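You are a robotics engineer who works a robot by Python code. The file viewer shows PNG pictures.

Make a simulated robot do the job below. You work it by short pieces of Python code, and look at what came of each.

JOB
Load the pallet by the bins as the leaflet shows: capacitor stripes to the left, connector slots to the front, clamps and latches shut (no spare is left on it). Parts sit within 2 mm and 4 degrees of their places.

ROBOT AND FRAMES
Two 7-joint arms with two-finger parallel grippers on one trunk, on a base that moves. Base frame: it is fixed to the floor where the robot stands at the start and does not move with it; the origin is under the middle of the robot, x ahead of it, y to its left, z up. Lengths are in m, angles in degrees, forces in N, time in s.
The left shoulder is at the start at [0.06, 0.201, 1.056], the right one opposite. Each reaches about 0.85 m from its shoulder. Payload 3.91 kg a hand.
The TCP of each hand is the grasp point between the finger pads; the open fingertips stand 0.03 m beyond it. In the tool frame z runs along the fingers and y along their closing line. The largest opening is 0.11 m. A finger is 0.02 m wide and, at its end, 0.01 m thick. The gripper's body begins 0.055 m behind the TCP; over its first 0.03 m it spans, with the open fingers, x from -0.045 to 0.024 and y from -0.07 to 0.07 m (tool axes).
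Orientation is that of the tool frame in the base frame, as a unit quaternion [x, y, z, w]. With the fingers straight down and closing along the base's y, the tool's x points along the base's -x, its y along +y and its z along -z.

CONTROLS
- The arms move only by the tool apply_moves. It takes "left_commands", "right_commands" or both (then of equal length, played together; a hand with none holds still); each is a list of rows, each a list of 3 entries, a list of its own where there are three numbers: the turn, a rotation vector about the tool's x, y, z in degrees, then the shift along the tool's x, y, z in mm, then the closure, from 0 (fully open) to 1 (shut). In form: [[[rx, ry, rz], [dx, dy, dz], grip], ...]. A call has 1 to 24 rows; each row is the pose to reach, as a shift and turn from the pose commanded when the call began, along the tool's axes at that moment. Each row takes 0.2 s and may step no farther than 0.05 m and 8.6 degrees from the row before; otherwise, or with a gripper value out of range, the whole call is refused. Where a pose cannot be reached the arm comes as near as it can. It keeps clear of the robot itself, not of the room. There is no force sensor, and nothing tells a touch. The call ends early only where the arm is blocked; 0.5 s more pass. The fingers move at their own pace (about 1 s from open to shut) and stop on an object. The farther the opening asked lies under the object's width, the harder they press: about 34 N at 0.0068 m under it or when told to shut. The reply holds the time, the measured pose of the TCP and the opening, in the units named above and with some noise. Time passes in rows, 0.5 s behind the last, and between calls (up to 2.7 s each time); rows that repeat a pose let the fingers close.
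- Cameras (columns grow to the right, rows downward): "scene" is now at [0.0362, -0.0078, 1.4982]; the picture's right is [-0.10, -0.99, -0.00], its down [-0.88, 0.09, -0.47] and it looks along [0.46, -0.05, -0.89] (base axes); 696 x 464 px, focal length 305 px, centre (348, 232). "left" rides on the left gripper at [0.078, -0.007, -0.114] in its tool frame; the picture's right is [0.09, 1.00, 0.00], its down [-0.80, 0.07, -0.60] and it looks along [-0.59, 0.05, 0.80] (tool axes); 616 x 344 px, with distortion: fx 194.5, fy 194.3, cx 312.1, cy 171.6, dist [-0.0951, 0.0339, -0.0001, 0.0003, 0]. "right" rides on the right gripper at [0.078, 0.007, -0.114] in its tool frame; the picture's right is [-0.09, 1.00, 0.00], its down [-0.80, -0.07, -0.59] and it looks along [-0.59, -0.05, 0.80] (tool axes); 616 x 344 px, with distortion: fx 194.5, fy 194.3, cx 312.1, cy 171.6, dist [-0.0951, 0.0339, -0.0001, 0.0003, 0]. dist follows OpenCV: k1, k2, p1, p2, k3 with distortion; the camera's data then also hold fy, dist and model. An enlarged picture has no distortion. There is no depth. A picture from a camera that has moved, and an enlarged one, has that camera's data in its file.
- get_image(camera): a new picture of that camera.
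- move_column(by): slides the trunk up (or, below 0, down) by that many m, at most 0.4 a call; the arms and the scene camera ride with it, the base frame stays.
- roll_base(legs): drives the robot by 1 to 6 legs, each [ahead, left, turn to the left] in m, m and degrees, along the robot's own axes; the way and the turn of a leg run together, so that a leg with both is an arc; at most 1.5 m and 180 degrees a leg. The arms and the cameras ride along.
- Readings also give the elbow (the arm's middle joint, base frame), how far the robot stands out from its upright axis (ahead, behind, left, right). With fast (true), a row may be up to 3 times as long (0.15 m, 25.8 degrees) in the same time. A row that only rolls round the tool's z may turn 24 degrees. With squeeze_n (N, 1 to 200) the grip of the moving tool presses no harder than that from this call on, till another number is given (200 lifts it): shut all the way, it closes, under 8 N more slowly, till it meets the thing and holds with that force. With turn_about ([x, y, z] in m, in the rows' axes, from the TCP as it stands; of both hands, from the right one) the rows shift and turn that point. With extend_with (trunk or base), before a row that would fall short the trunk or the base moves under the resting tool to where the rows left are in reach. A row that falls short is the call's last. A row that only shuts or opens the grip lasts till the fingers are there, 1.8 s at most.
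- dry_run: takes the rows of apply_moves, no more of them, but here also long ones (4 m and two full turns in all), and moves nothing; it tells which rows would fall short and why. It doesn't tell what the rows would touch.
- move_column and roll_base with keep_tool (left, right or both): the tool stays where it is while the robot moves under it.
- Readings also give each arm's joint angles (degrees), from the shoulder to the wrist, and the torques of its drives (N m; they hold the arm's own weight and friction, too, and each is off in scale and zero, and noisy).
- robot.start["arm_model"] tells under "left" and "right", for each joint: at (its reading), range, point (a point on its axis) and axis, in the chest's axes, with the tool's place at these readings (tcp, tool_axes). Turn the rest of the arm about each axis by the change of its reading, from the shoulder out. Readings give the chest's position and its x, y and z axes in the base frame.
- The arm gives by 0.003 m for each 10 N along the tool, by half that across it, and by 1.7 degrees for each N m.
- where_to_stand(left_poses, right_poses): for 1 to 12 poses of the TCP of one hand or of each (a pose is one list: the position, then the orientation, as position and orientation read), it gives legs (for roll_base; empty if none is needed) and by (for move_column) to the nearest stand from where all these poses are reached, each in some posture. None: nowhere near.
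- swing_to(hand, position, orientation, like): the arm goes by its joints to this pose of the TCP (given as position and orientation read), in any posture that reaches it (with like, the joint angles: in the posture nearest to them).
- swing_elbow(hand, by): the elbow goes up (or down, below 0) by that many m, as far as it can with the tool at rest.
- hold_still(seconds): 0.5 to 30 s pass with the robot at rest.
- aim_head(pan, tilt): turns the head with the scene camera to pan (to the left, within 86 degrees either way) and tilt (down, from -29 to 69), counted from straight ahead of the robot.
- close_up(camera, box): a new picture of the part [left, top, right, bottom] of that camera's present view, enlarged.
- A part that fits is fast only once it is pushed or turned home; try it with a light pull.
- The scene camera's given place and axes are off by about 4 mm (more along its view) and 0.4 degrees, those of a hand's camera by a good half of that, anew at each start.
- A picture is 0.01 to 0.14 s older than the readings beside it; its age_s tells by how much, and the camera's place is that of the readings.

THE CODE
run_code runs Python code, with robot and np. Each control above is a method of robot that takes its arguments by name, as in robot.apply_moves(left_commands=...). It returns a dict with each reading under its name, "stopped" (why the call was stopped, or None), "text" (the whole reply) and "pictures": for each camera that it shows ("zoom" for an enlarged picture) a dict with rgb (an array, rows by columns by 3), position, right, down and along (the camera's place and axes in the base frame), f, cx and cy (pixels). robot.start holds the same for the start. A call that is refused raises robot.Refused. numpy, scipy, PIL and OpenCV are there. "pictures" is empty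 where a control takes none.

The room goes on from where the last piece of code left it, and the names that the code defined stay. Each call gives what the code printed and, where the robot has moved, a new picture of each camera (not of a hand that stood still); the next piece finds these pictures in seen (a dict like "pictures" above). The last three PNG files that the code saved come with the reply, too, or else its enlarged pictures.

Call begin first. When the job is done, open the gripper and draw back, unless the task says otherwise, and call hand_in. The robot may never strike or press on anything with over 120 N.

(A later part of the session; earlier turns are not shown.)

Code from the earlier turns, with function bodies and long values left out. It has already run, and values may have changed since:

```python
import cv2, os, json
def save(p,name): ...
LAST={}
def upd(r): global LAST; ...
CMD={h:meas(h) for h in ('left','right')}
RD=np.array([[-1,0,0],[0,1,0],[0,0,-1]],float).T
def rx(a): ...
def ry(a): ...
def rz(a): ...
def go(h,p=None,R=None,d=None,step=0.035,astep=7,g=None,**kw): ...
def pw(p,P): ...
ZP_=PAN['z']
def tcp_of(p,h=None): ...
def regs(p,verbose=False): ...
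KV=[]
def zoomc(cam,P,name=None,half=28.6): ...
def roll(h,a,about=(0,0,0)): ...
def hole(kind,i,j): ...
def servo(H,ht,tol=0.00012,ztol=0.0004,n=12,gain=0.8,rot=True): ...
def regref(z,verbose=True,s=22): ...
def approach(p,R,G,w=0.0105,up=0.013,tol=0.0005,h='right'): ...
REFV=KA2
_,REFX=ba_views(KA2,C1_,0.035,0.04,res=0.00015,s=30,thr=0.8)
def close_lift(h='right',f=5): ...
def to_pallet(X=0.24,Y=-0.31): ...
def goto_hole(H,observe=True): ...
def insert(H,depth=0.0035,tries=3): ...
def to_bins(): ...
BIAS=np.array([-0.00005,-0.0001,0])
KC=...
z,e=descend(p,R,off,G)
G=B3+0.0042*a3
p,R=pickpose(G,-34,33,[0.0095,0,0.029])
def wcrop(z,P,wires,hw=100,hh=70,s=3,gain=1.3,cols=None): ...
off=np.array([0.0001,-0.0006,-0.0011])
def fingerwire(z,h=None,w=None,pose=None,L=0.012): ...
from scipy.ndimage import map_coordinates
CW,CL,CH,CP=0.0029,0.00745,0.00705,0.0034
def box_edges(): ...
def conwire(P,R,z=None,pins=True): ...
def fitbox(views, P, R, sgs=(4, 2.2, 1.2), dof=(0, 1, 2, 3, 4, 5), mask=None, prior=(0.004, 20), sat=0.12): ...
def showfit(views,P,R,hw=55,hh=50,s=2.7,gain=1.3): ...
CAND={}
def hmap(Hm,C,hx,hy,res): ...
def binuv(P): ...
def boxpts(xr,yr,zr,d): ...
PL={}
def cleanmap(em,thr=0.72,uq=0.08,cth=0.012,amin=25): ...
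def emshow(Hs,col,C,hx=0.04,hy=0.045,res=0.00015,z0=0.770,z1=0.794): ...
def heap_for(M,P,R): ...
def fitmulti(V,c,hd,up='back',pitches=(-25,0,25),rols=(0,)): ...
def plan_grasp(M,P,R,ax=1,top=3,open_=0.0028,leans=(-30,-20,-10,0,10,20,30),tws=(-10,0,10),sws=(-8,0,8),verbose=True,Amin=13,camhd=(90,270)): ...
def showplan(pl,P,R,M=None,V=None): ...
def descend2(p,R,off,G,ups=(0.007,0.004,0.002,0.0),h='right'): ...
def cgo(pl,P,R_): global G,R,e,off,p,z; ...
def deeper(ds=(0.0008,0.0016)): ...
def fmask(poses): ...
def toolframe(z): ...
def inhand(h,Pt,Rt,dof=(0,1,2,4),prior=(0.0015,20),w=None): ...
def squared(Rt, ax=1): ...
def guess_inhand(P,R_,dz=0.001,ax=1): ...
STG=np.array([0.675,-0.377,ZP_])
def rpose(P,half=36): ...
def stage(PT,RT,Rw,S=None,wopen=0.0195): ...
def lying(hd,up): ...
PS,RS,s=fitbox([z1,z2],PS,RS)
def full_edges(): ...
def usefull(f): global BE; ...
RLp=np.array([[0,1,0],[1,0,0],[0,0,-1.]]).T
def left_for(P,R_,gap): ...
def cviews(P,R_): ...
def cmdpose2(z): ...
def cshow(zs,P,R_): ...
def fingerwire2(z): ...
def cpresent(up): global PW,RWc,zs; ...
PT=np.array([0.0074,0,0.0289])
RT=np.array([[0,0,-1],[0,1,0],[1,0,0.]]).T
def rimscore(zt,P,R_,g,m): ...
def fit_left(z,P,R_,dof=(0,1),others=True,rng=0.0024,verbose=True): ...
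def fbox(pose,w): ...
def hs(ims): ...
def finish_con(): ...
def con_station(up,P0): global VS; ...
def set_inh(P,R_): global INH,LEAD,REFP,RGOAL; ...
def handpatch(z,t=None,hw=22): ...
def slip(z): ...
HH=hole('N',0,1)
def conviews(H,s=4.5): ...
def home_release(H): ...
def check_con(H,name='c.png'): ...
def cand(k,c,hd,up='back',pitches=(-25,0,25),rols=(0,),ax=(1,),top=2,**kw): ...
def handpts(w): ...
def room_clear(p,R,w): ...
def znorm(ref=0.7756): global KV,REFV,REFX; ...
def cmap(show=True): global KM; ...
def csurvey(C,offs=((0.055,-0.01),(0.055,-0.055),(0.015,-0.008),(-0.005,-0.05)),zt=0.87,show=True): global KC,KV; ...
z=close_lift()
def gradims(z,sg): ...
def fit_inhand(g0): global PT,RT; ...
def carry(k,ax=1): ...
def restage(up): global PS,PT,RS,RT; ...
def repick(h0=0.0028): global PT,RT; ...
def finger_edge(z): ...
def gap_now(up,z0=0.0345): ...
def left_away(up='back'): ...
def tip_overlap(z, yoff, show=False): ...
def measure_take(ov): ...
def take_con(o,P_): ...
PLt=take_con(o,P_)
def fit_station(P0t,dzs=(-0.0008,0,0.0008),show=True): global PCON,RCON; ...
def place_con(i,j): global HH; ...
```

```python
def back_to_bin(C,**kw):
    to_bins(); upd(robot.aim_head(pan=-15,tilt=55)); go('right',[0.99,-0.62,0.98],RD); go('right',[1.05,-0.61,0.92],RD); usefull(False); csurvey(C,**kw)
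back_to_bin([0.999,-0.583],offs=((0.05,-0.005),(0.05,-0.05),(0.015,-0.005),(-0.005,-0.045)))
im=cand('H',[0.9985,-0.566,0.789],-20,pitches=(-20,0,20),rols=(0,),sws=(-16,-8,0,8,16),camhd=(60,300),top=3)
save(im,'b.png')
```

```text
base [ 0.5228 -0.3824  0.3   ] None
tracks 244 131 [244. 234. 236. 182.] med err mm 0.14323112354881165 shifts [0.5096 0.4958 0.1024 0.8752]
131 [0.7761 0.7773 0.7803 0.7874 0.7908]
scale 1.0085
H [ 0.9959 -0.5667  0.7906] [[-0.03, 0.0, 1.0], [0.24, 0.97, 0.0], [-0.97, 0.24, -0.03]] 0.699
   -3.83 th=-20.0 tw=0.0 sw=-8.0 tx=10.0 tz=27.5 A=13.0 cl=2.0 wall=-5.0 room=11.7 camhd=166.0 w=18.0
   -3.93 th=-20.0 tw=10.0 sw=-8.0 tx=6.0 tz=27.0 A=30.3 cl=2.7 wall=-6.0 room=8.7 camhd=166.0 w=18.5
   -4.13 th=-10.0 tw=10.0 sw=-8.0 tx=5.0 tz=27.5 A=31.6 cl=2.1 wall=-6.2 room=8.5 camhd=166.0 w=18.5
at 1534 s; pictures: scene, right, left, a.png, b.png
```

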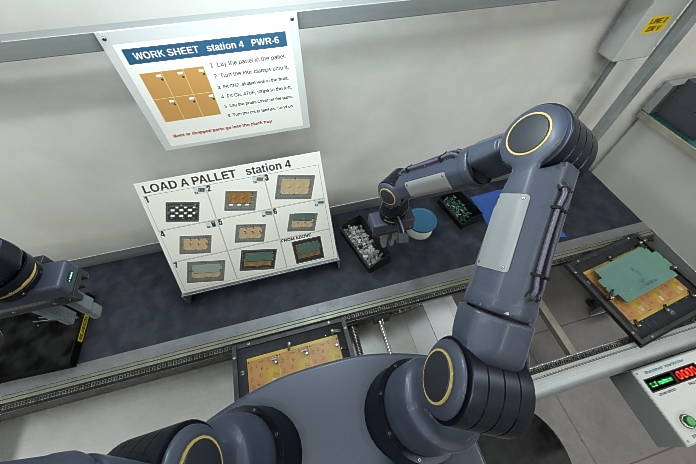

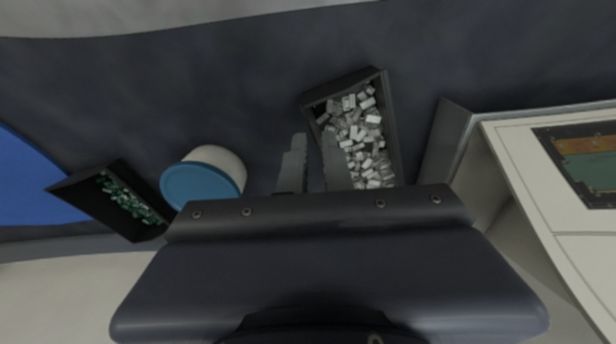

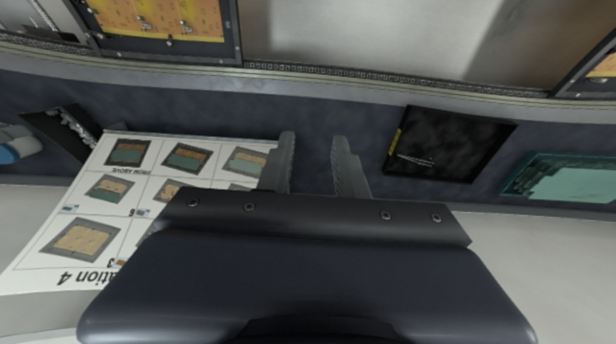

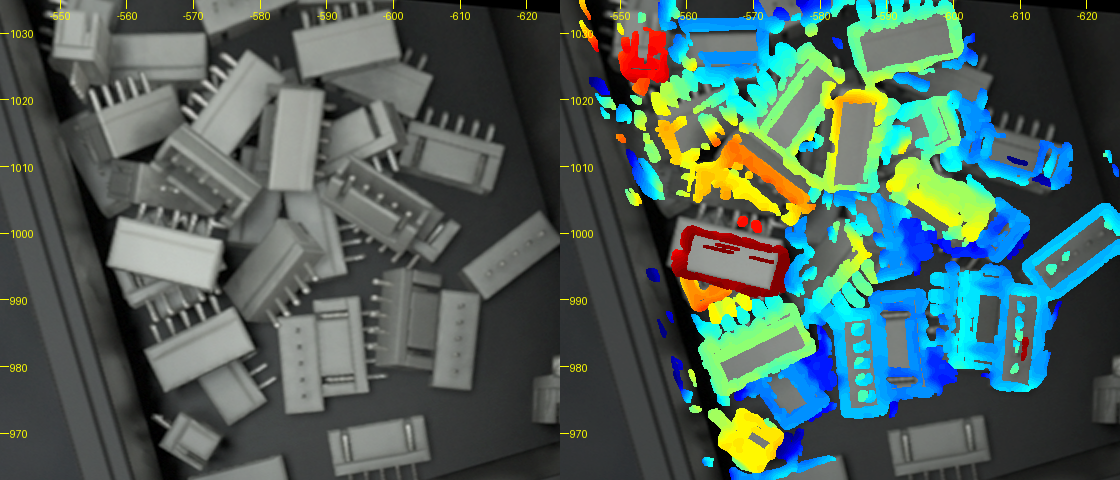

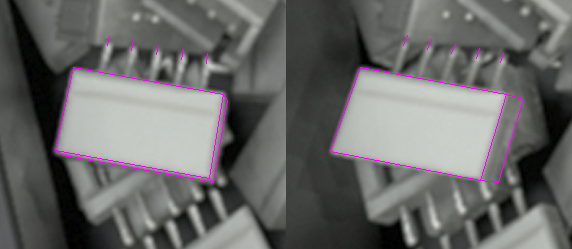

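```python
def plan_grasp2(M,P,R,top=3,open_=0.003,leans=(-30,-20,-10,0,10,20,30),tws=(-8,0,8),sws=(-8,0,8),camhd=(60,300),verbose=True):
    half=(CH+CP)/2; H=heap_for(M,P,R); c=P+R@[0,0,(CH-CP)/2]
    pa=np.array([[0.0011,k*0.0025,-half] for k in range(-2,3)])@R.T; pb=np.array([[-0.0011,k*0.0025,-half] for k in range(-2,3)])@R.T
    cs=np.array([[x,y,half] for x in (-CW,CW) for y in (-CL,CL)]+[[0,y,-half] for y in (-0.005,0.005)])@R.T
    out=[]; TX,TZ=np.meshgrid(np.arange(-0.012,0.0121,0.001),np.arange(0.025,0.0321,0.0005)); TX=TX.ravel(); TZ=TZ.ravel()
    for sy in (1,-1):
        y=sy*R[:,2]; z0=np.array([0,0,-1.]); z0=z0-(z0@y)*y; z0/=np.linalg.norm(z0); R0=np.array([np.cross(y,z0),y,z0]).T
        hd=np.degrees(np.arctan2(R0[1,0],R0[0,0]))%360
        if not camhd[0]<=hd<=camhd[1]: continue
        for tw in tws:
          for sw in sws:
            for th in leans:
                Rt=R0@rz(tw)@rx(sw)@ry(th); hw=np.abs(cs@Rt[:,1]).max(); w=2*hw+open_-0.0005
                if room_clear(c-Rt@[0,0,0.029],Rt,w)[1]<0.002: continue
                tip=boxpts((-0.01,0.01),(hw+0.0005,w/2+0.0105),(0.014,0.0305),0.001); tip=tip[(tip[:,2]>0.03)|(np.abs(tip[:,0])>0.0099)]; tip=np.vstack([tip,tip*[1,-1,1]])@Rt.T
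                ins=lambda F:(np.abs((F@Rt)[None,:,0]+TX[:,None])<0.0092)&((F@Rt)[None,:,2]+TZ[:,None]<0.0302)
                A=(ins(pa)&ins(pb)).sum(1); k=np.where(A>=2)[0]
                if not len(k): continue
                ps=c-np.c_[TX[k],0*k,TZ[k]]@Rt.T; Q=ps[:,None]+tip[None]
                i=np.clip(((M['X1']-Q[...,0])/M['res']).astype(int),0,H.shape[0]-1); j=np.clip(((M['Y1']-Q[...,1])/M['res']).astype(int),0,H.shape[1]-1)
                cl=np.partition(Q[...,2]-H[i,j],3,axis=1)[:,3]; sc=np.minimum(cl*1000,1.5)+0.6*np.minimum(A[k],4)-0.004*abs(th)-0.06*(abs(tw)+abs(sw))-100*TZ[k]+3; best=None
                for m in np.argsort(-sc)[:25]:
                    cw,cr=room_clear(ps[m],Rt,w); s2=sc[m]+min(cw*1000-1.5,0)+min(cr*1000-6,0)
                    if best is None or s2>best[0]: best=(s2,ps[m],Rt,dict(th=th,tw=tw,sw=sw,tx=TX[k[m]]*1000,tz=TZ[k[m]]*1000,A=A[k[m]],cl=cl[m]*1000,wall=cw*1000,room=cr*1000,camhd=hd,w=w*1000,ax=2))
                out.append(best)
    out.sort(key=lambda x:-x[0])
    if verbose:
        for o_ in out[:top]: print('  ',round(o_[0],2),' '.join('%s=%.1f'%kv for kv in o_[3].items()))
    return out
PL['H']=plan_grasp2(KM,*CAND['H'])
im=cand('W',[0.9835,-0.5707,0.779],24,top=1,camhd=(60,300)); plan_grasp2(KM,*CAND['W'],top=1)
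im=cand('G',[1.0135,-0.5848,0.781],-93,pitches=(0,20,-20),rols=(-15,15),top=1,camhd=(60,300)); plan_grasp2(KM,*CAND['G'],top=1)
save(showplan(PL['H'][0],*CAND['H']),'a.png')
```

```text
2.96 th=0.0 tw=-8.0 sw=0.0 tx=-7.0 tz=29.0 A=4.0 cl=0.9 wall=3.3 room=38.4 camhd=256.0 w=14.9 ax=2.0
   2.94 th=0.0 tw=0.0 sw=0.0 tx=-9.0 tz=29.0 A=3.0 cl=1.0 wall=3.4 room=33.7 camhd=256.0 w=12.9 ax=2.0
   2.41 th=10.0 tw=0.0 sw=8.0 tx=-11.0 tz=27.5 A=2.0 cl=1.5 wall=1.6 room=14.5 camhd=256.0 w=13.7 ax=2.0
W [ 0.9827 -0.5708  0.7793] [[-0.02, -0.01, 1.0], [-0.44, 0.9, 0.0], [-0.9, -0.44, -0.03]] 0.831
   -10.31 th=-30.0 tw=10.0 sw=0.0 tx=5.0 tz=30.5 A=13.0 cl=-2.0 wall=-7.4 room=20.3 camhd=205.9 w=18.2
   -14.42 th=0.0 tw=-8.0 sw=0.0 tx=-7.0 tz=29.0 A=4.0 cl=-16.3 wall=1.4 room=10.7 camhd=295.9 w=14.9 ax=2.0
G [ 1.0146 -0.5843  0.7818] [[-0.33, -0.34, 0.88], [0.94, -0.13, 0.3], [0.01, 0.93, 0.37]] 0.728
   -4.84 th=10.0 tw=0.0 sw=-8.0 tx=-7.0 tz=29.5 A=16.2 cl=-5.9 wall=12.3 room=17.1 camhd=262.1 w=18.2
   -4.91 th=-20.0 tw=0.0 sw=8.0 tx=11.0 tz=28.0 A=2.0 cl=-5.7 wall=1.6 room=13.0 camhd=179.2 w=14.3 ax=2.0
at 1534 s; pictures: a.png
```

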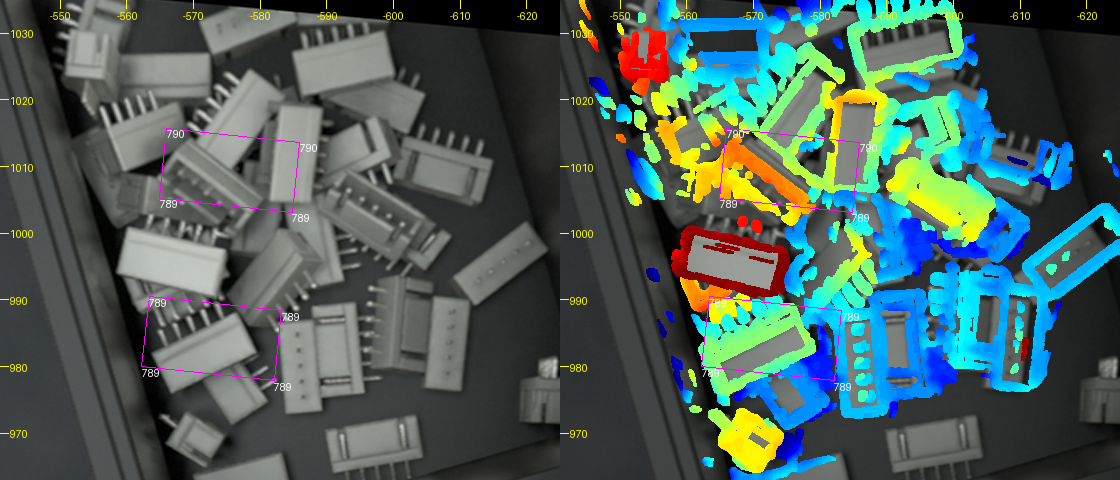

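```python
def cgo(pl,P,R_):
    global p,R,G,off,z,e
    _,p,R,d=pl; G=P+R_@[0,0,CH/2]
    off,z=approach(p,R,G,w=d['w']/1000-0.0005); z,e=descend2(p,R,off,G)
    save(wcrop(z,G,conwire(P,R_,z)+fingerwire(z),150,100,2.2,cols=[(255,0,255)]*60),'a.png'); print(LAST['right_width'])
cgo(PL['H'][0],*CAND['H'])
```

```text
regref 29 34 rms 0.1775 [ 0.24 -0.91 -0.71]
regref 26 35 rms 0.185 [-0.62 -1.17 -1.09]
regref 25 30 rms 0.1875 [-0.61 -1.34 -1.11]
up 0.007 err [0.73 0.33 0.69] 22
up 0.004 err [ 0.18 -0.36  0.88] 16
up 0.002 err [-0.67 -0.04  0.71] 16
up 0.0 err [-0.13  0.59  1.06] 14
0.0147
at 1546 s; pictures: scene, right, a.png
```

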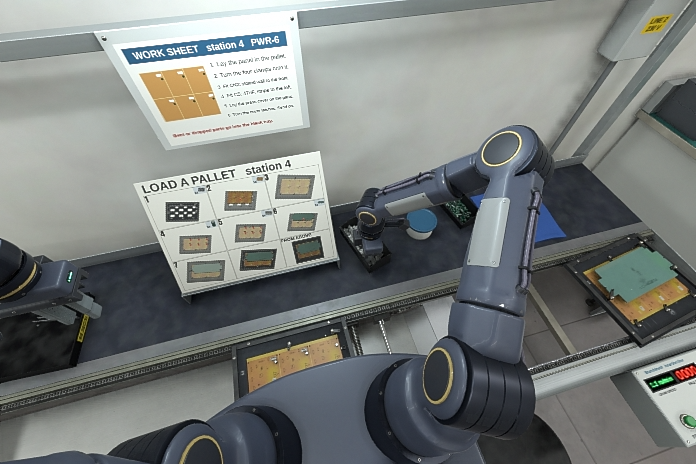

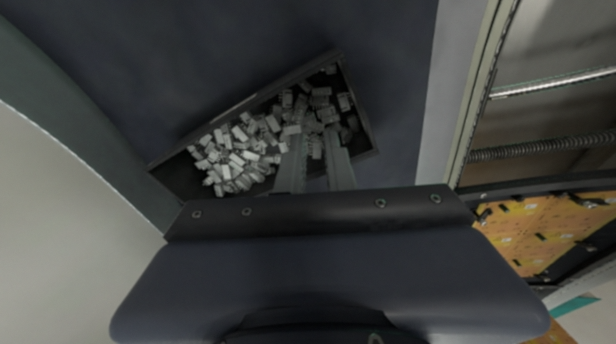

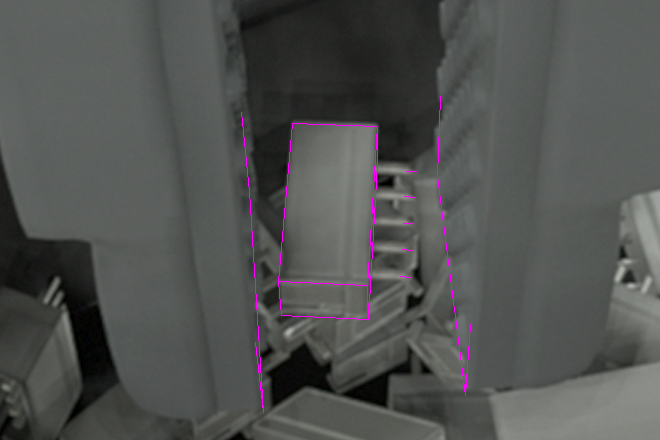

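```python
p0=CMD['right'][0].copy()
for d in (0.0008,0.0016,0.0022):
    go('right',p0-[0,0,d],R); z=regref(zoomc('right',G-R[:,0]*0.008,half=36),False); e=tcp_of(z)[0]-p; print(d,(e*1000).round(2),z['reg'])
    if e[2]<-0.0002: break
if e[2]<0.0005: z=close_lift()
```

```text
0.0008 [ 0.02  0.28 -0.06] 15
0.0016 [-0.28  0.52 -0.7 ] 15
w 0.0099 0.0099
0.0099
at 1551 s; pictures: scene, right, a.png
```

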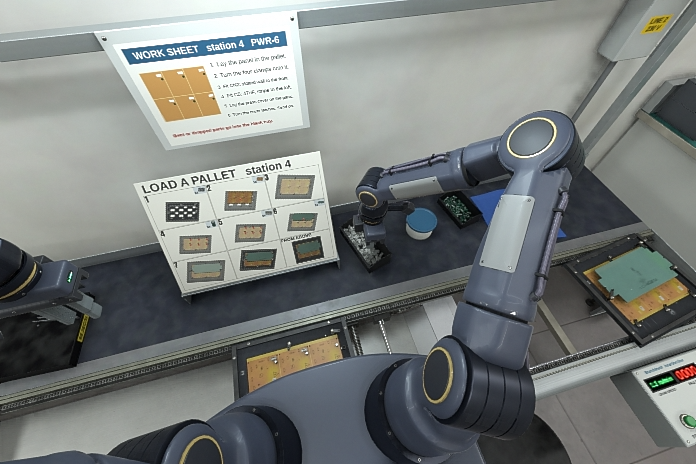

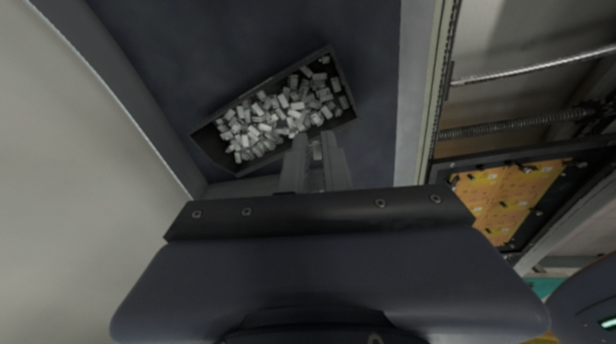

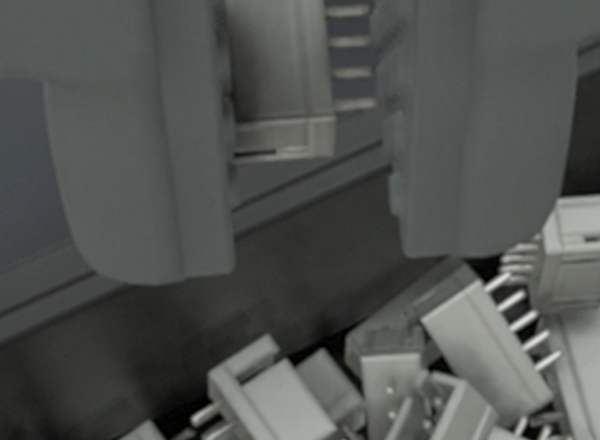

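```python
def guess_inhand(P,R_,dz=0.001,ax=1):
    Rt=squared(R.T@R_,ax); c=R.T@(P+R_@[0,0,CH/2]-p+[0,0,dz]); c[1]=0 if ax<2 else Rt[1,2]*CP/2; return c-Rt@[0,0,CH/2],Rt
def carry(k,ax=1,up='back',dz=0.001):
    w=LAST['right_width']; lo,hi=((0.0043,0.0063),(0.0135,0.0153),(0.009,0.0108))[ax]
    if not lo<w<hi: raise RuntimeError('width %s'%w)
    g0=guess_inhand(*CAND[k],dz=dz,ax=ax); to_pallet(); usefull(False)
    Rh=lying(-90,up)@g0[1].T; yaw=np.round(np.degrees(np.arctan2(-Rh[1,0],-Rh[0,0]))/90)*90; print('yaw',yaw)
    if abs(yaw)>100: raise RuntimeError('yaw')
    go('right',STG+[0,-0.04,0.16],rz(yaw)@RD); go('right',STG+[0,0,0.075]); fit_inhand(g0)
def restage(up,wopen=0.0195):
    global PS,RS,PT,RT
    Rw=lying(-90,up); Rh=Rw@RT.T; yaw=np.degrees(np.arctan2(-Rh[1,0],-Rh[0,0]))
    PS,RS=stage(PT,RT,Rw,wopen=wopen); c=PS+RS@[0,0,CH/2]; V=[]; usefull(False)
    if yaw>45:
        go('right',c+[0,0.03,0.075],rz(90)@RD); upd(robot.hold_still(seconds=0.5)); V.append(regs(zoomc('right',c,half=36))); roll('right',90); roll('right',90)
    go('right',c+[0,-0.02,0.065],rz(-90)@RD); upd(robot.hold_still(seconds=0.5)); V.append(regs(zoomc('right',c,half=36)))
    PS[2]=ZP_+CW
    PS,RS,s=max([fitbox(V,PS+[a,b,0],RS,dof=(0,1,5)) for a in (-0.002,0,0.002) for b in (-0.002,-0.001,0,0.001,0.002)],key=lambda r:r[2])
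    print('staged',(PS+RS@[0,0,CH/2]-[0,0,ZP_]).round(4),RS[:,2].round(3),round(s,3)); save(showfit(V,PS,RS,60,50,2.5),'c.png')
    if s<0.66: raise RuntimeError('poor fit')
carry('H',ax=2,dz=0.0007)
ang=np.degrees(np.arccos(abs(RT[2,0]))); print('tilt in hand',ang)
if ang<10:
    restage('back',wopen=0.015); repick(h0=0.0026); cpresent('back'); o,P_,im=measure_take(-0.005); save(im,'a.png')
```

```text
base [ 0.2377 -0.3069  0.3   ] None
yaw 0.0
in hand centre [-6.68  1.53 28.22] [[0.0, -0.0, -1.0], [-1.0, -0.0, -0.0], [-0.0, 1.0, -0.0]] 0.702 guess [-7.2  1.7 28.3]
tilt in hand 0.2471213905859796
lowest fingertip above panel 0.6
0.01 [0.97 0.81 9.85] 5
0.003 [ 0.48 -0.77  3.77] 5
0.0012 [-0.91  0.72  0.98] 5
0.0002 [0.14 0.24 0.41] 5
staged [ 0.6743 -0.3765  0.0029] [0.005 1.    0.   ] 0.768
w 0.0144 origin in hand [ 7.07 -0.04 28.97] 0.78
[31.3, 58.5, 49.3, 100.9, -27.0, 35.6, -157.7] [27.8, 55.5, 41.3, 103.7, -15.9, 30.1, 102.8]
overlap -6.70 (expected -5.00) x -12.20 y 0.67
at 1595 s; pictures: scene, right, left, b.png, c.png, a.png
```

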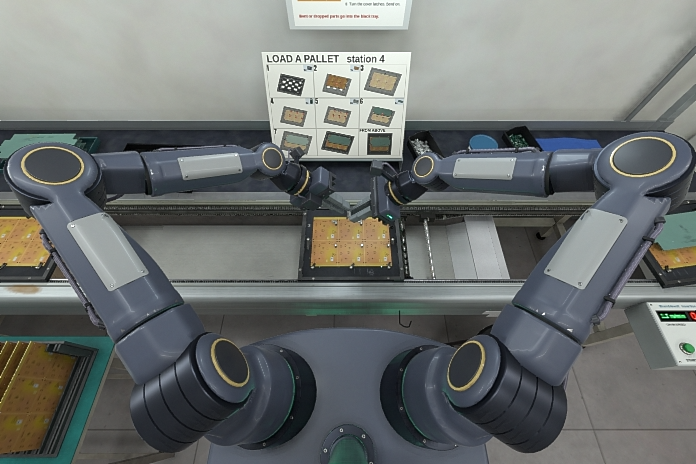

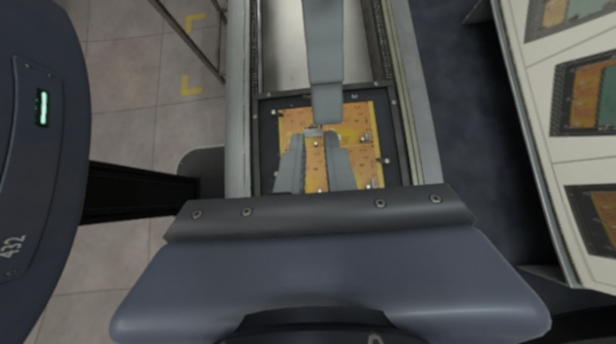

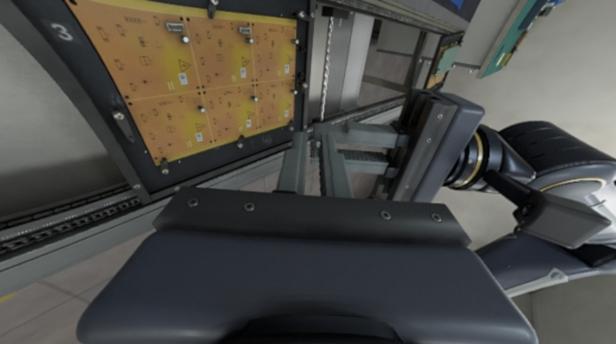

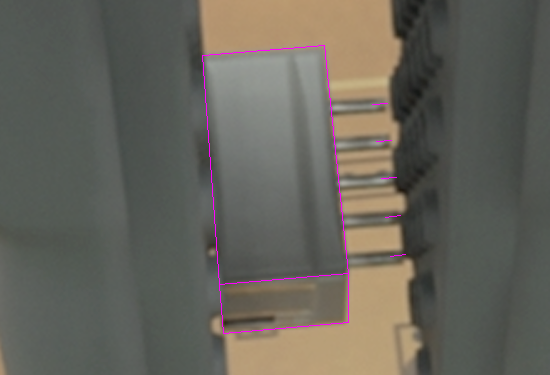

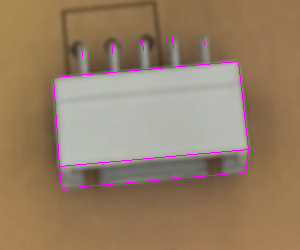

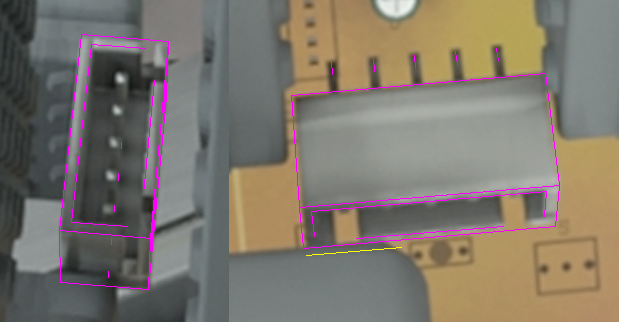

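```python
PLt=take_con(o,P_); finish_con(); con_station('back',PLt); fit_station(PLt); print(PLt*1000)
```

```text
overlap -2.35 (expected -1.57) x -9.83 y 0.21
overlap 4.60 (expected 3.11) x -8.58 y -0.28
overlap 3.95 (expected 3.98) x -9.85 y -0.63
overlap 4.00 (expected 3.79) x -9.81 y -0.66
overlap 3.80 (expected 3.80) x -9.79 y 0.53
overlap 3.40 (expected 3.74) x -8.69 y 0.05
left w 0.0056
0.0052
reg 7 0.019 [-0.57  0.67 -0.24] [ 0.02 -0.05  0.08]
reg 19 0.016 [-0.15  0.38  0.37] [-0.02 -0.14  0.06]
edge score 0.72 pins 1.29 0.03 0.9
origin [-8.85 -0.07 34.16] rot [ 0.   -0.01 -0.9 ]
[-8.6883  0.0494 34.15  ]
at 1626 s; pictures: scene, right, left, b.png, a.png
```

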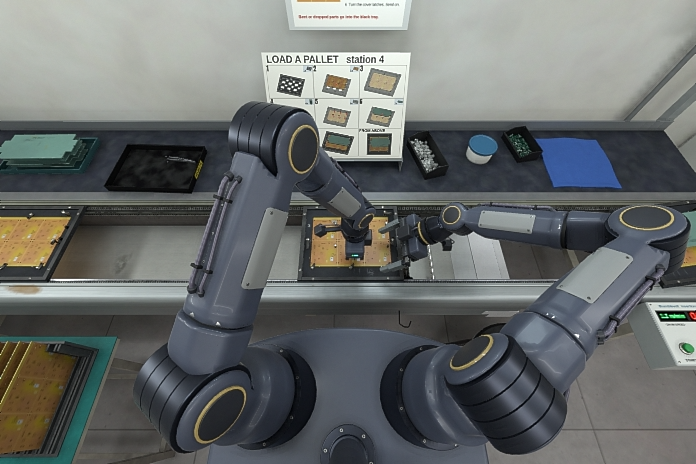

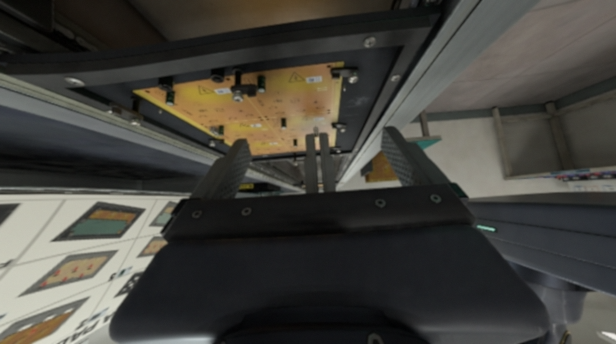

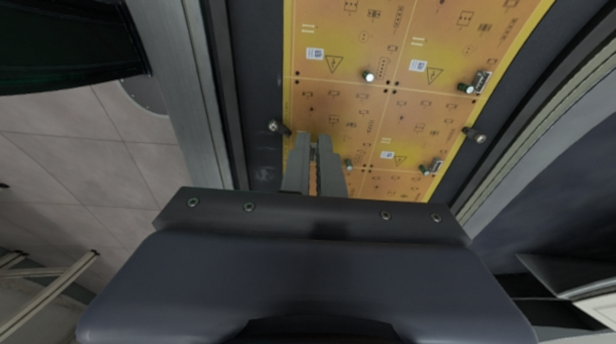

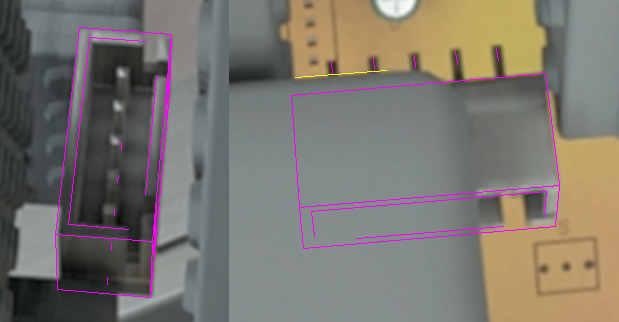

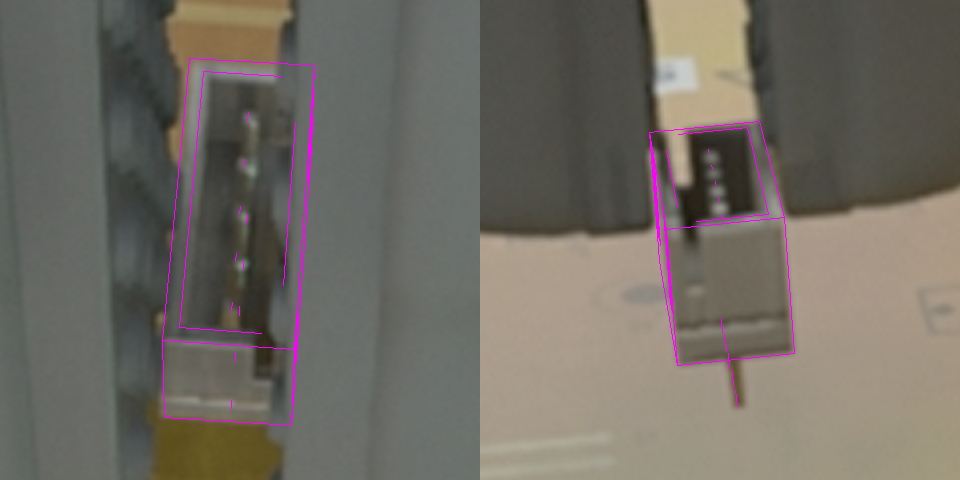

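```python
def place_con(i,j):
    global HH
    HH=hole('N',i,j); goto_hole(HH+[0,0.0008,0]); servo(HH+[0,0.0008,0],0.002,tol=0.0008,ztol=0.001,n=2); ok=insert(HH+BIAS,depth=0.0034)
    if not ok: save(conviews(HH),'a.png'); raise RuntimeError('not seated')
    home_release(HH); check_con(HH)
place_con(0,-1)
back_to_bin([1.018,-0.583],offs=((0.05,-0.005),(0.05,-0.05),(0.015,-0.005),(-0.005,-0.045)))
```

```text
0 [0.38 0.27 7.06] [-0.1 -0.1  0.2] 6
1 [-0.17 -0.42  1.43] [-0.1 -0.1  0.1] 5
0 [-0.12  0.47  1.39] [-0.1 -0.1  0.1] 4
1 [-0.07  0.7   1.42] [-0.1 -0.1  0.2] 4
2 [-0.09 -0.01  1.55] [-0.1 -0.1  0.2] 4
   [-0.14 -0.2   1.51] pre 0.47 slip [ 0.18 -0.08  0.94]
   [-0.15 -0.05  0.54] pre 0.01 slip [ 0.16 -0.07  0.94]
   [-0.16 -0.02  0.56] pre 0.52 slip [ 0.16 -0.09  0.94]
   [-0.16  0.1  -0.37] pre 0.09 slip [ 0.18 -0.06  0.95]
   [-0.3   0.13 -1.25] pre -0.29 slip [ 0.19 -0.07  0.95]
   [-0.04 -0.38 -2.23] pre -0.46 slip [ 0.18 -0.06  0.96]
   [-0.22 -0.2  -3.01] pre -0.45 slip [ 0.2  -0.06  0.96]
   [-0.08 -0.11 -3.18] pre 0.18 slip [ 0.17 -0.07  0.96]
   [-0.09 -0.11 -3.32] pre 0.84 slip [ 0.14 -0.06  0.97]
seated
home [ 0.24 -0.22 -3.51] [ 0.04 -0.04  0.96]
home [ 0.25 -0.21 -3.48] [ 0.05 -0.04  0.97]
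seated: offset [ 0.18 -0.2  -0.2 ] rot [-0.8  0.1 -0.7] 0.74
base [ 0.523 -0.388  0.2  ] None
tracks 235 124 [235. 224. 231. 199.] med err mm 0.14501278456906302 shifts [0.3756 0.5022 0.561  0.5406]
124 [0.7748 0.7767 0.7799 0.7861 0.7886]
scale 1.0053
at 1677 s; pictures: scene, right, left, c.png, a.png
```

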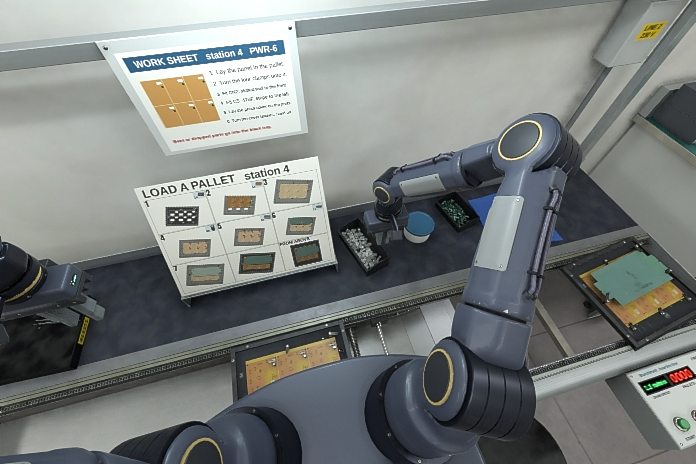

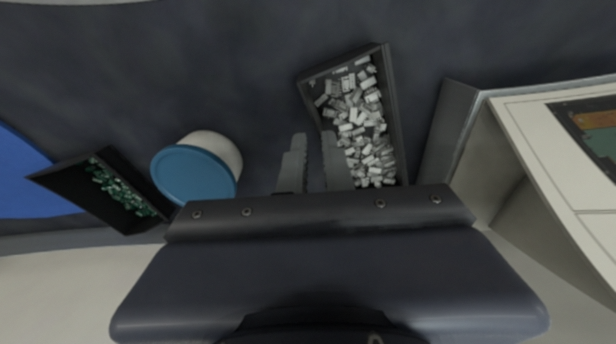

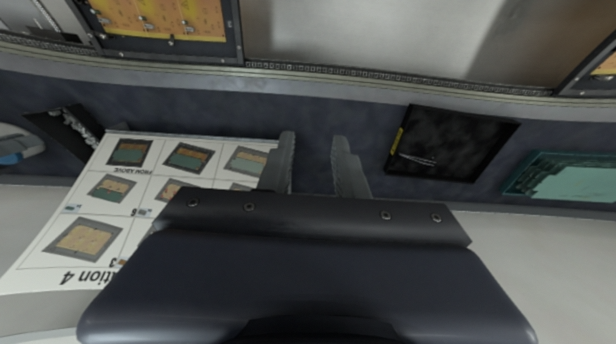

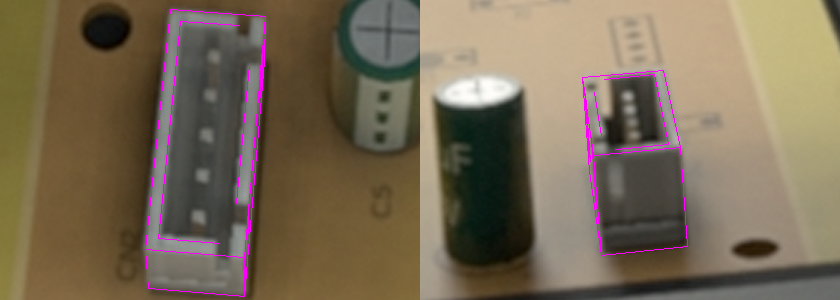

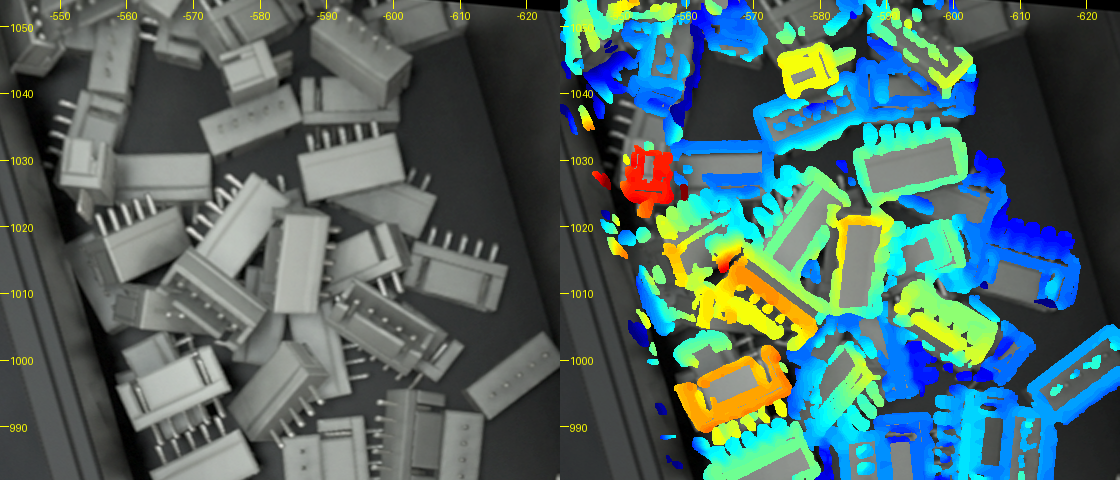

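```python
def cand2(k,c,hd,up='back',pitches=(-20,0,20),rols=(0,),axs=(1,2),full=False,**kw):
    usefull(full); P_,R_,s=fitmulti(KV,c,hd,up,pitches,rols); CAND[k]=(P_,R_); print(k,(P_+R_@[0,0,CH/2]).round(4),R_.T.round(2).tolist(),round(s,3)); out=[]
    for a in axs:
        if a==2: o=plan_grasp2(KM,P_,R_,top=1)
        else: o=[(x[0],x[1],x[2],dict(x[3],ax=a)) for x in plan_grasp(KM,P_,R_,ax=a,top=1,camhd=(60,300),leans=(-35,-25,-15,-5,5,15,25,35),**kw)]
        out+=o
    PL[k]=sorted(out,key=lambda x:-x[0]); im=showfit(KV[:2],P_,R_,55,48,2.4); usefull(False); return im
ims=[cand2('F',[1.029,-0.5935,0.779],13,pitches=(0,)),
     cand2('H2',[0.9955,-0.567,0.784],-155,'front',full=True),
     cand2('I',[1.0045,-0.598,0.780],-33,pitches=(100,115,130),axs=(1,0),full=True),
     cand2('J',[1.011,-0.573,0.784],-38,pitches=(55,70,85),axs=(1,0),full=True)]
save(np.vstack([np.hstack(ims[:2]),np.hstack(ims[2:])]),'a.png')
```

```text
F [ 1.0294 -0.5936  0.7783] [[-0.08, -0.02, 1.0], [-0.22, 0.98, 0.0], [-0.97, -0.22, -0.08]] 0.768
   -5.77 th=-15.0 tw=0.0 sw=0.0 tx=7.0 tz=31.0 A=13.8 cl=-3.7 wall=-1.7 room=27.6 camhd=192.7 w=17.7
   -3.83 th=10.0 tw=0.0 sw=0.0 tx=-6.0 tz=28.0 A=4.0 cl=-6.4 wall=6.0 room=18.4 camhd=282.7 w=12.9 ax=2.0
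H2 [ 0.9957 -0.567   0.7842] [[0.02, 0.06, -1.0], [-0.41, 0.91, 0.05], [0.91, 0.41, 0.04]] 0.731
   -8.59 th=-35.0 tw=0.0 sw=0.0 tx=7.0 tz=31.0 A=13.5 cl=0.3 wall=-8.5 room=12.0 camhd=204.4 w=17.7
   0.27 th=-10.0 tw=0.0 sw=-8.0 tx=4.0 tz=29.0 A=4.0 cl=-1.7 wall=1.9 room=18.7 camhd=114.3 w=13.8 ax=2.0
I [ 1.0054 -0.5981  0.7802] [[0.75, -0.47, -0.47], [0.53, 0.84, 0.01], [0.39, -0.26, 0.88]] 0.67
   -2.08 th=-15.0 tw=0.0 sw=-8.0 tx=2.0 tz=30.0 A=14.6 cl=-2.9 wall=1.5 room=22.3 camhd=147.7 w=18.2
   -9.87 th=5.0 tw=0.0 sw=8.0 tx=-9.0 tz=30.0 A=25.4 cl=-1.4 wall=-8.8 room=8.8 camhd=238.1 w=9.1
J [ 1.0099 -0.5716  0.7834] [[0.58, -0.56, 0.59], [0.6, 0.79, 0.15], [-0.55, 0.27, 0.79]] 0.592
   -1.24 th=-5.0 tw=0.0 sw=0.0 tx=5.0 tz=31.0 A=15.7 cl=-2.6 wall=5.2 room=19.5 camhd=142.7 w=17.7
at 1677 s; pictures: a.png
```

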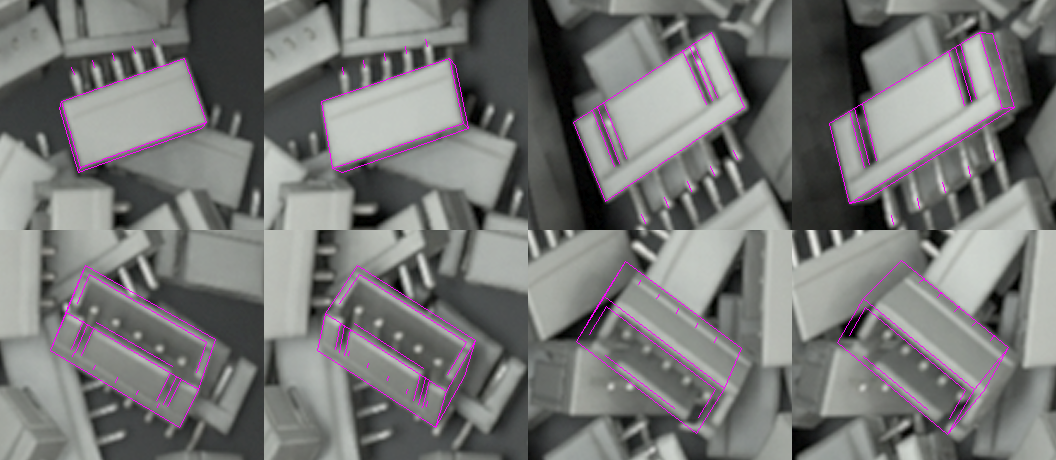

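```python
def refit(k,full=True,d=0.0009):
    usefull(full); P0,R0=CAND[k]; c=P0+R0@[0,0,CH/2]; rs=[]
    for dy in (-d,0,d):
        for dx in (-d,0,d):
            for a in (-10,0,10):
                R_=R0@ry(a); rs.append(fitbox(KV,c+R0@[dx,dy,0]-R_@[0,0,CH/2],R_,sgs=(2.2,1.2),prior=(0.004,35)))
    P_,R_,s=max(rs,key=lambda r:r[2]); CAND[k]=(P_,R_); print(k,(P_+R_@[0,0,CH/2]).round(4),R_.T.round(2).tolist(),round(s,3)); im=showfit(KV[:3],P_,R_,55,48,2.6); usefull(False); return im
save(refit('J'),'b.png')
PL['J']=[(x[0],x[1],x[2],dict(x[3],ax=1)) for x in plan_grasp(KM,*CAND['J'],ax=1,top=3,camhd=(60,300),leans=(-35,-25,-15,-5,5,15,25,35),tws=(-15,-8,0,8,15))]
save(showplan(PL['J'][0],*CAND['J']),'a.png')
```

```text
J [ 1.0092 -0.5728  0.783 ] [[0.65, -0.57, 0.51], [0.61, 0.79, 0.1], [-0.46, 0.24, 0.85]] 0.683
   -1.25 th=-5.0 tw=15.0 sw=0.0 tx=5.0 tz=31.0 A=14.6 cl=-1.8 wall=6.9 room=24.7 camhd=142.2 w=18.6
   -1.89 th=-5.0 tw=8.0 sw=0.0 tx=5.0 tz=31.0 A=15.4 cl=-2.9 wall=6.5 room=21.8 camhd=142.2 w=18.2
   -2.11 th=-5.0 tw=0.0 sw=0.0 tx=4.0 tz=31.0 A=15.4 cl=-3.5 wall=5.2 room=16.9 camhd=142.2 w=17.7
at 1677 s; pictures: b.png, a.png
```

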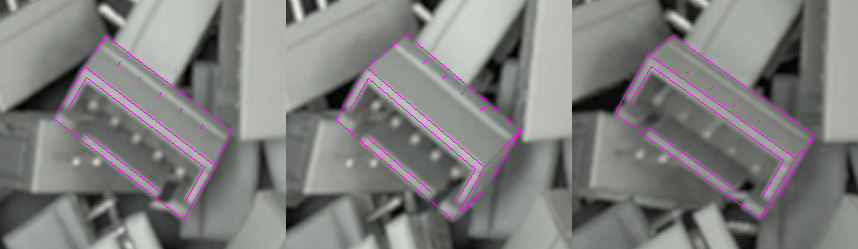

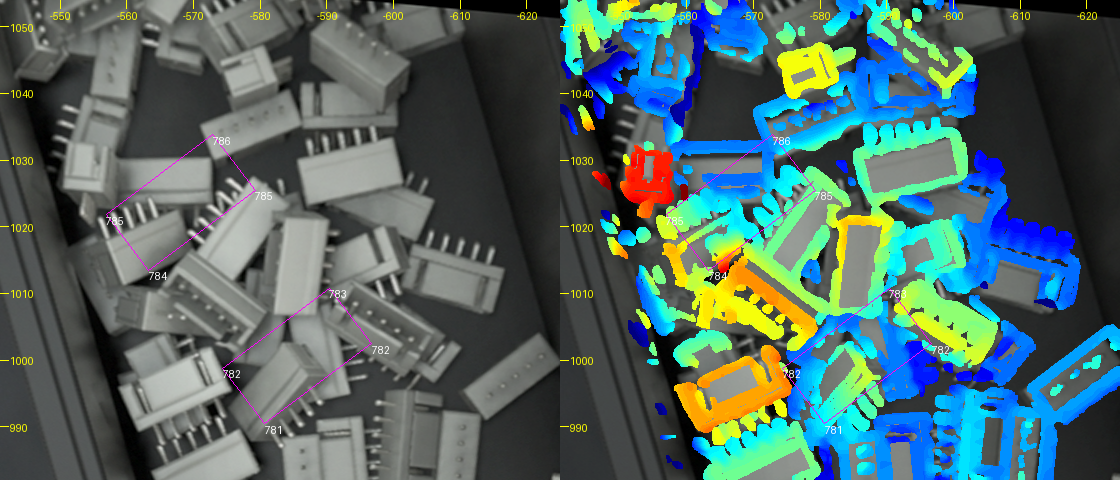

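```python
FRONT=dict(KV=KV,KC=KC,KM=KM,REFV=REFV,REFX=REFX)
csurvey([1.082,-0.566],offs=((0.045,-0.03),(0.045,-0.068),(0.008,-0.026),(-0.005,-0.062)))
ims=[cand2('N',[1.0895,-0.555,0.784],-9),
     cand2('M',[1.0747,-0.5646,0.781],-148,pitches=(-20,0,20)),
     cand2('O',[1.0957,-0.5733,0.779],128,'front',pitches=(0,),full=True),
     cand2('K',[1.059,-0.566,0.780],58)]
save(np.vstack([np.hstack(ims[:2]),np.hstack(ims[2:])]),'b.png')
```

```text
tracks 226 130 [226. 215. 219. 201.] med err mm 0.1445089942096235 shifts [0.3765 0.4306 0.4039 0.0806]
130 [0.7773 0.7792 0.7842 0.7894 0.7942]
scale 1.0175
N [ 1.0888 -0.5552  0.7834] [[-0.06, -0.25, 0.97], [0.13, 0.96, 0.25], [-0.99, 0.14, -0.02]] 0.707
   -2.76 th=-25.0 tw=-10.0 sw=0.0 tx=9.0 tz=28.5 A=14.9 cl=-3.5 wall=5.8 room=7.8 camhd=172.4 w=18.2
   -3.7 th=-10.0 tw=8.0 sw=0.0 tx=-8.0 tz=28.5 A=3.0 cl=-5.1 wall=7.9 room=18.4 camhd=262.1 w=15.1 ax=2.0
M [ 1.0749 -0.5646  0.7809] [[-0.28, -0.22, 0.94], [0.53, -0.84, -0.04], [0.8, 0.49, 0.35]] 0.723
   -4.12 th=-35.0 tw=10.0 sw=0.0 tx=9.0 tz=29.5 A=13.3 cl=-4.7 wall=6.3 room=9.8 camhd=212.3 w=18.3
   -8.93 th=0.0 tw=0.0 sw=0.0 tx=9.0 tz=28.5 A=3.0 cl=-10.9 wall=6.0 room=6.2 camhd=121.4 w=12.9 ax=2.0
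O [ 1.0963 -0.5734  0.7788] [[0.0, 0.0, -1.0], [0.77, 0.64, 0.0], [0.64, -0.77, -0.0]] 0.76
   -11.7 th=-5.0 tw=-10.0 sw=-8.0 tx=8.0 tz=30.0 A=13.5 cl=-5.0 wall=-5.5 room=8.7 camhd=129.7 w=18.5
   -7.65 th=-10.0 tw=0.0 sw=0.0 tx=4.0 tz=28.5 A=4.0 cl=-8.7 wall=0.0 room=6.0 camhd=219.7 w=12.9 ax=2.0
K [ 1.0591 -0.5663  0.7791] [[0.03, -0.15, 0.99], [-0.83, 0.55, 0.11], [-0.56, -0.82, -0.11]] 0.691
   -3.69 th=-15.0 tw=-10.0 sw=0.0 tx=5.0 tz=30.5 A=16.5 cl=-4.6 wall=4.2 room=25.5 camhd=236.2 w=18.3
   -6.0 th=10.0 tw=0.0 sw=0.0 tx=-1.0 tz=28.5 A=5.0 cl=-8.5 wall=7.2 room=18.8 camhd=145.5 w=12.9 ax=2.0
at 1682 s; pictures: scene, right, a.png, b.png
```

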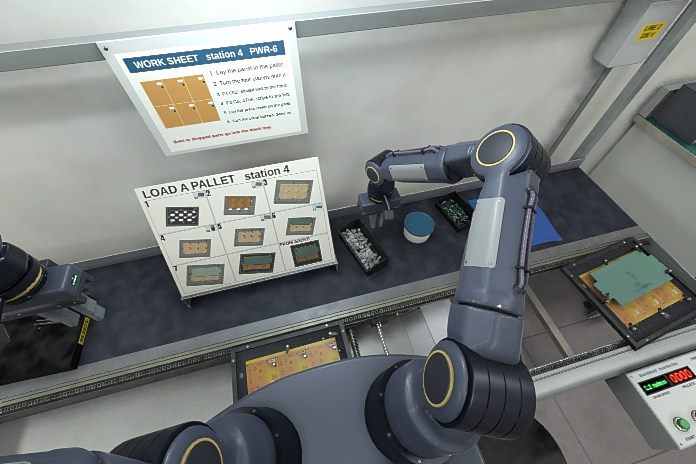

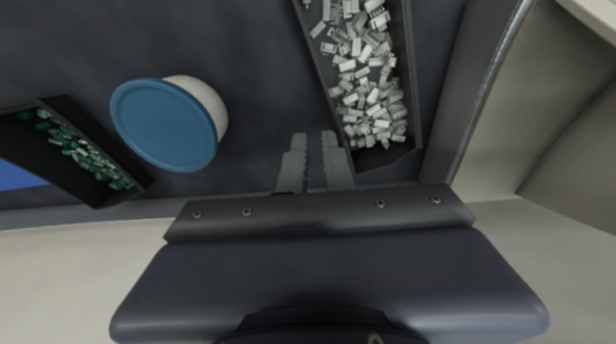

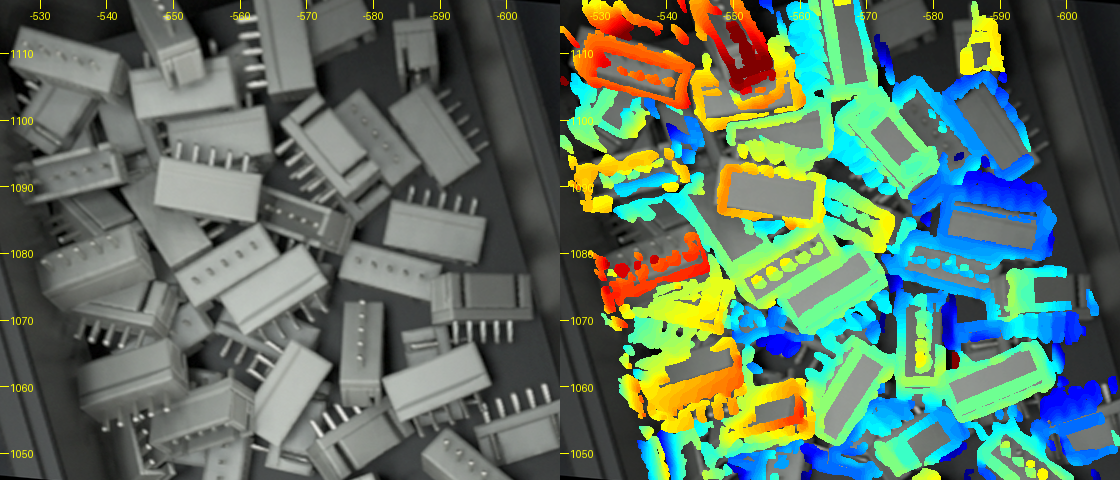

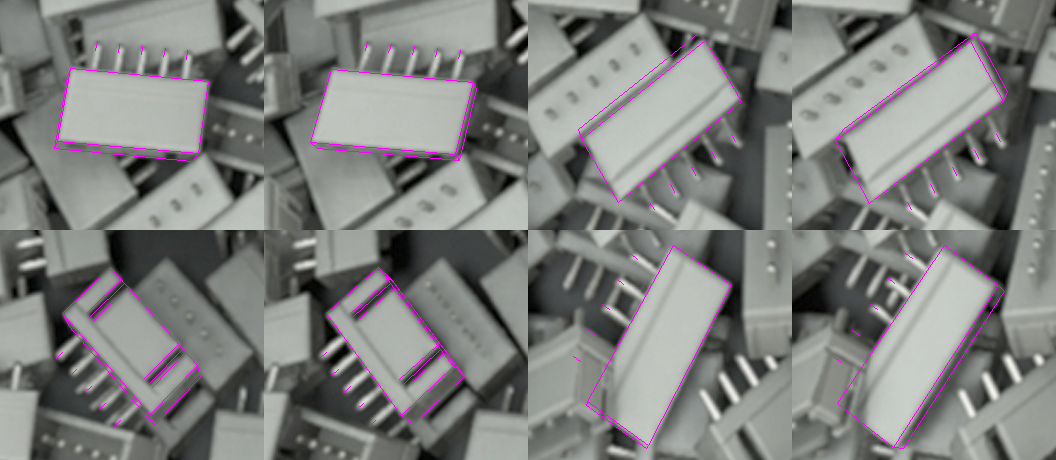

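```python
ims=[cand2('V2',[1.0555,-0.5545,0.783],-153,pitches=(-35,-50,-65),rols=(-15,0,15),axs=(1,0)),
     cand2('V1',[1.0615,-0.5445,0.783],-160,pitches=(-20,-35),rols=(-10,10),axs=(1,2)),
     cand2('V3',[1.077,-0.540,0.784],20,pitches=(-50,-65),rols=(-10,10),axs=(1,0)),
     cand2('L2',[1.0605,-0.589,0.778],-152,pitches=(0,),axs=(1,2))]
save(np.vstack([np.hstack(ims[:2]),np.hstack(ims[2:])]),'b.png')
```

```text
V2 [ 1.0558 -0.5545  0.7839] [[0.78, 0.52, 0.35], [0.56, -0.83, -0.02], [0.28, 0.21, -0.94]] 0.537
   -5.47 th=-35.0 tw=0.0 sw=0.0 tx=8.0 tz=31.0 A=13.3 cl=1.0 wall=-6.0 room=10.2 camhd=213.9 w=17.7
   1.26 th=-5.0 tw=0.0 sw=0.0 tx=1.0 tz=33.0 A=13.5 cl=0.1 wall=4.3 room=13.4 camhd=123.5 w=8.6
V1 [ 1.0605 -0.545   0.7843] [[0.43, 0.12, 0.89], [0.35, -0.93, -0.05], [0.83, 0.34, -0.45]] 0.59
   -15.18 th=-25.0 tw=-10.0 sw=-8.0 tx=5.0 tz=29.5 A=15.1 cl=-2.2 wall=-11.8 room=6.0 camhd=200.7 w=18.4
V3 [ 1.0771 -0.5395  0.7862] [[-0.88, -0.37, 0.29], [-0.37, 0.93, 0.04], [-0.29, -0.07, -0.96]] 0.584
   -15.93 th=-35.0 tw=0.0 sw=-8.0 tx=7.0 tz=30.0 A=13.8 cl=-1.2 wall=-11.2 room=3.2 camhd=201.9 w=18.2
L2 [ 1.0608 -0.5894  0.7789] [[-0.04, -0.01, 1.0], [0.36, -0.93, 0.01], [0.93, 0.36, 0.04]] 0.734
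   -9.19 th=-25.0 tw=10.0 sw=8.0 tx=5.0 tz=29.5 A=14.9 cl=-6.4 wall=-1.7 room=10.2 camhd=201.1 w=18.5
   -6.09 th=10.0 tw=8.0 sw=0.0 tx=-8.0 tz=28.0 A=3.0 cl=-7.6 wall=5.8 room=12.0 camhd=111.1 w=14.9 ax=2.0
at 1682 s; pictures: b.png
```

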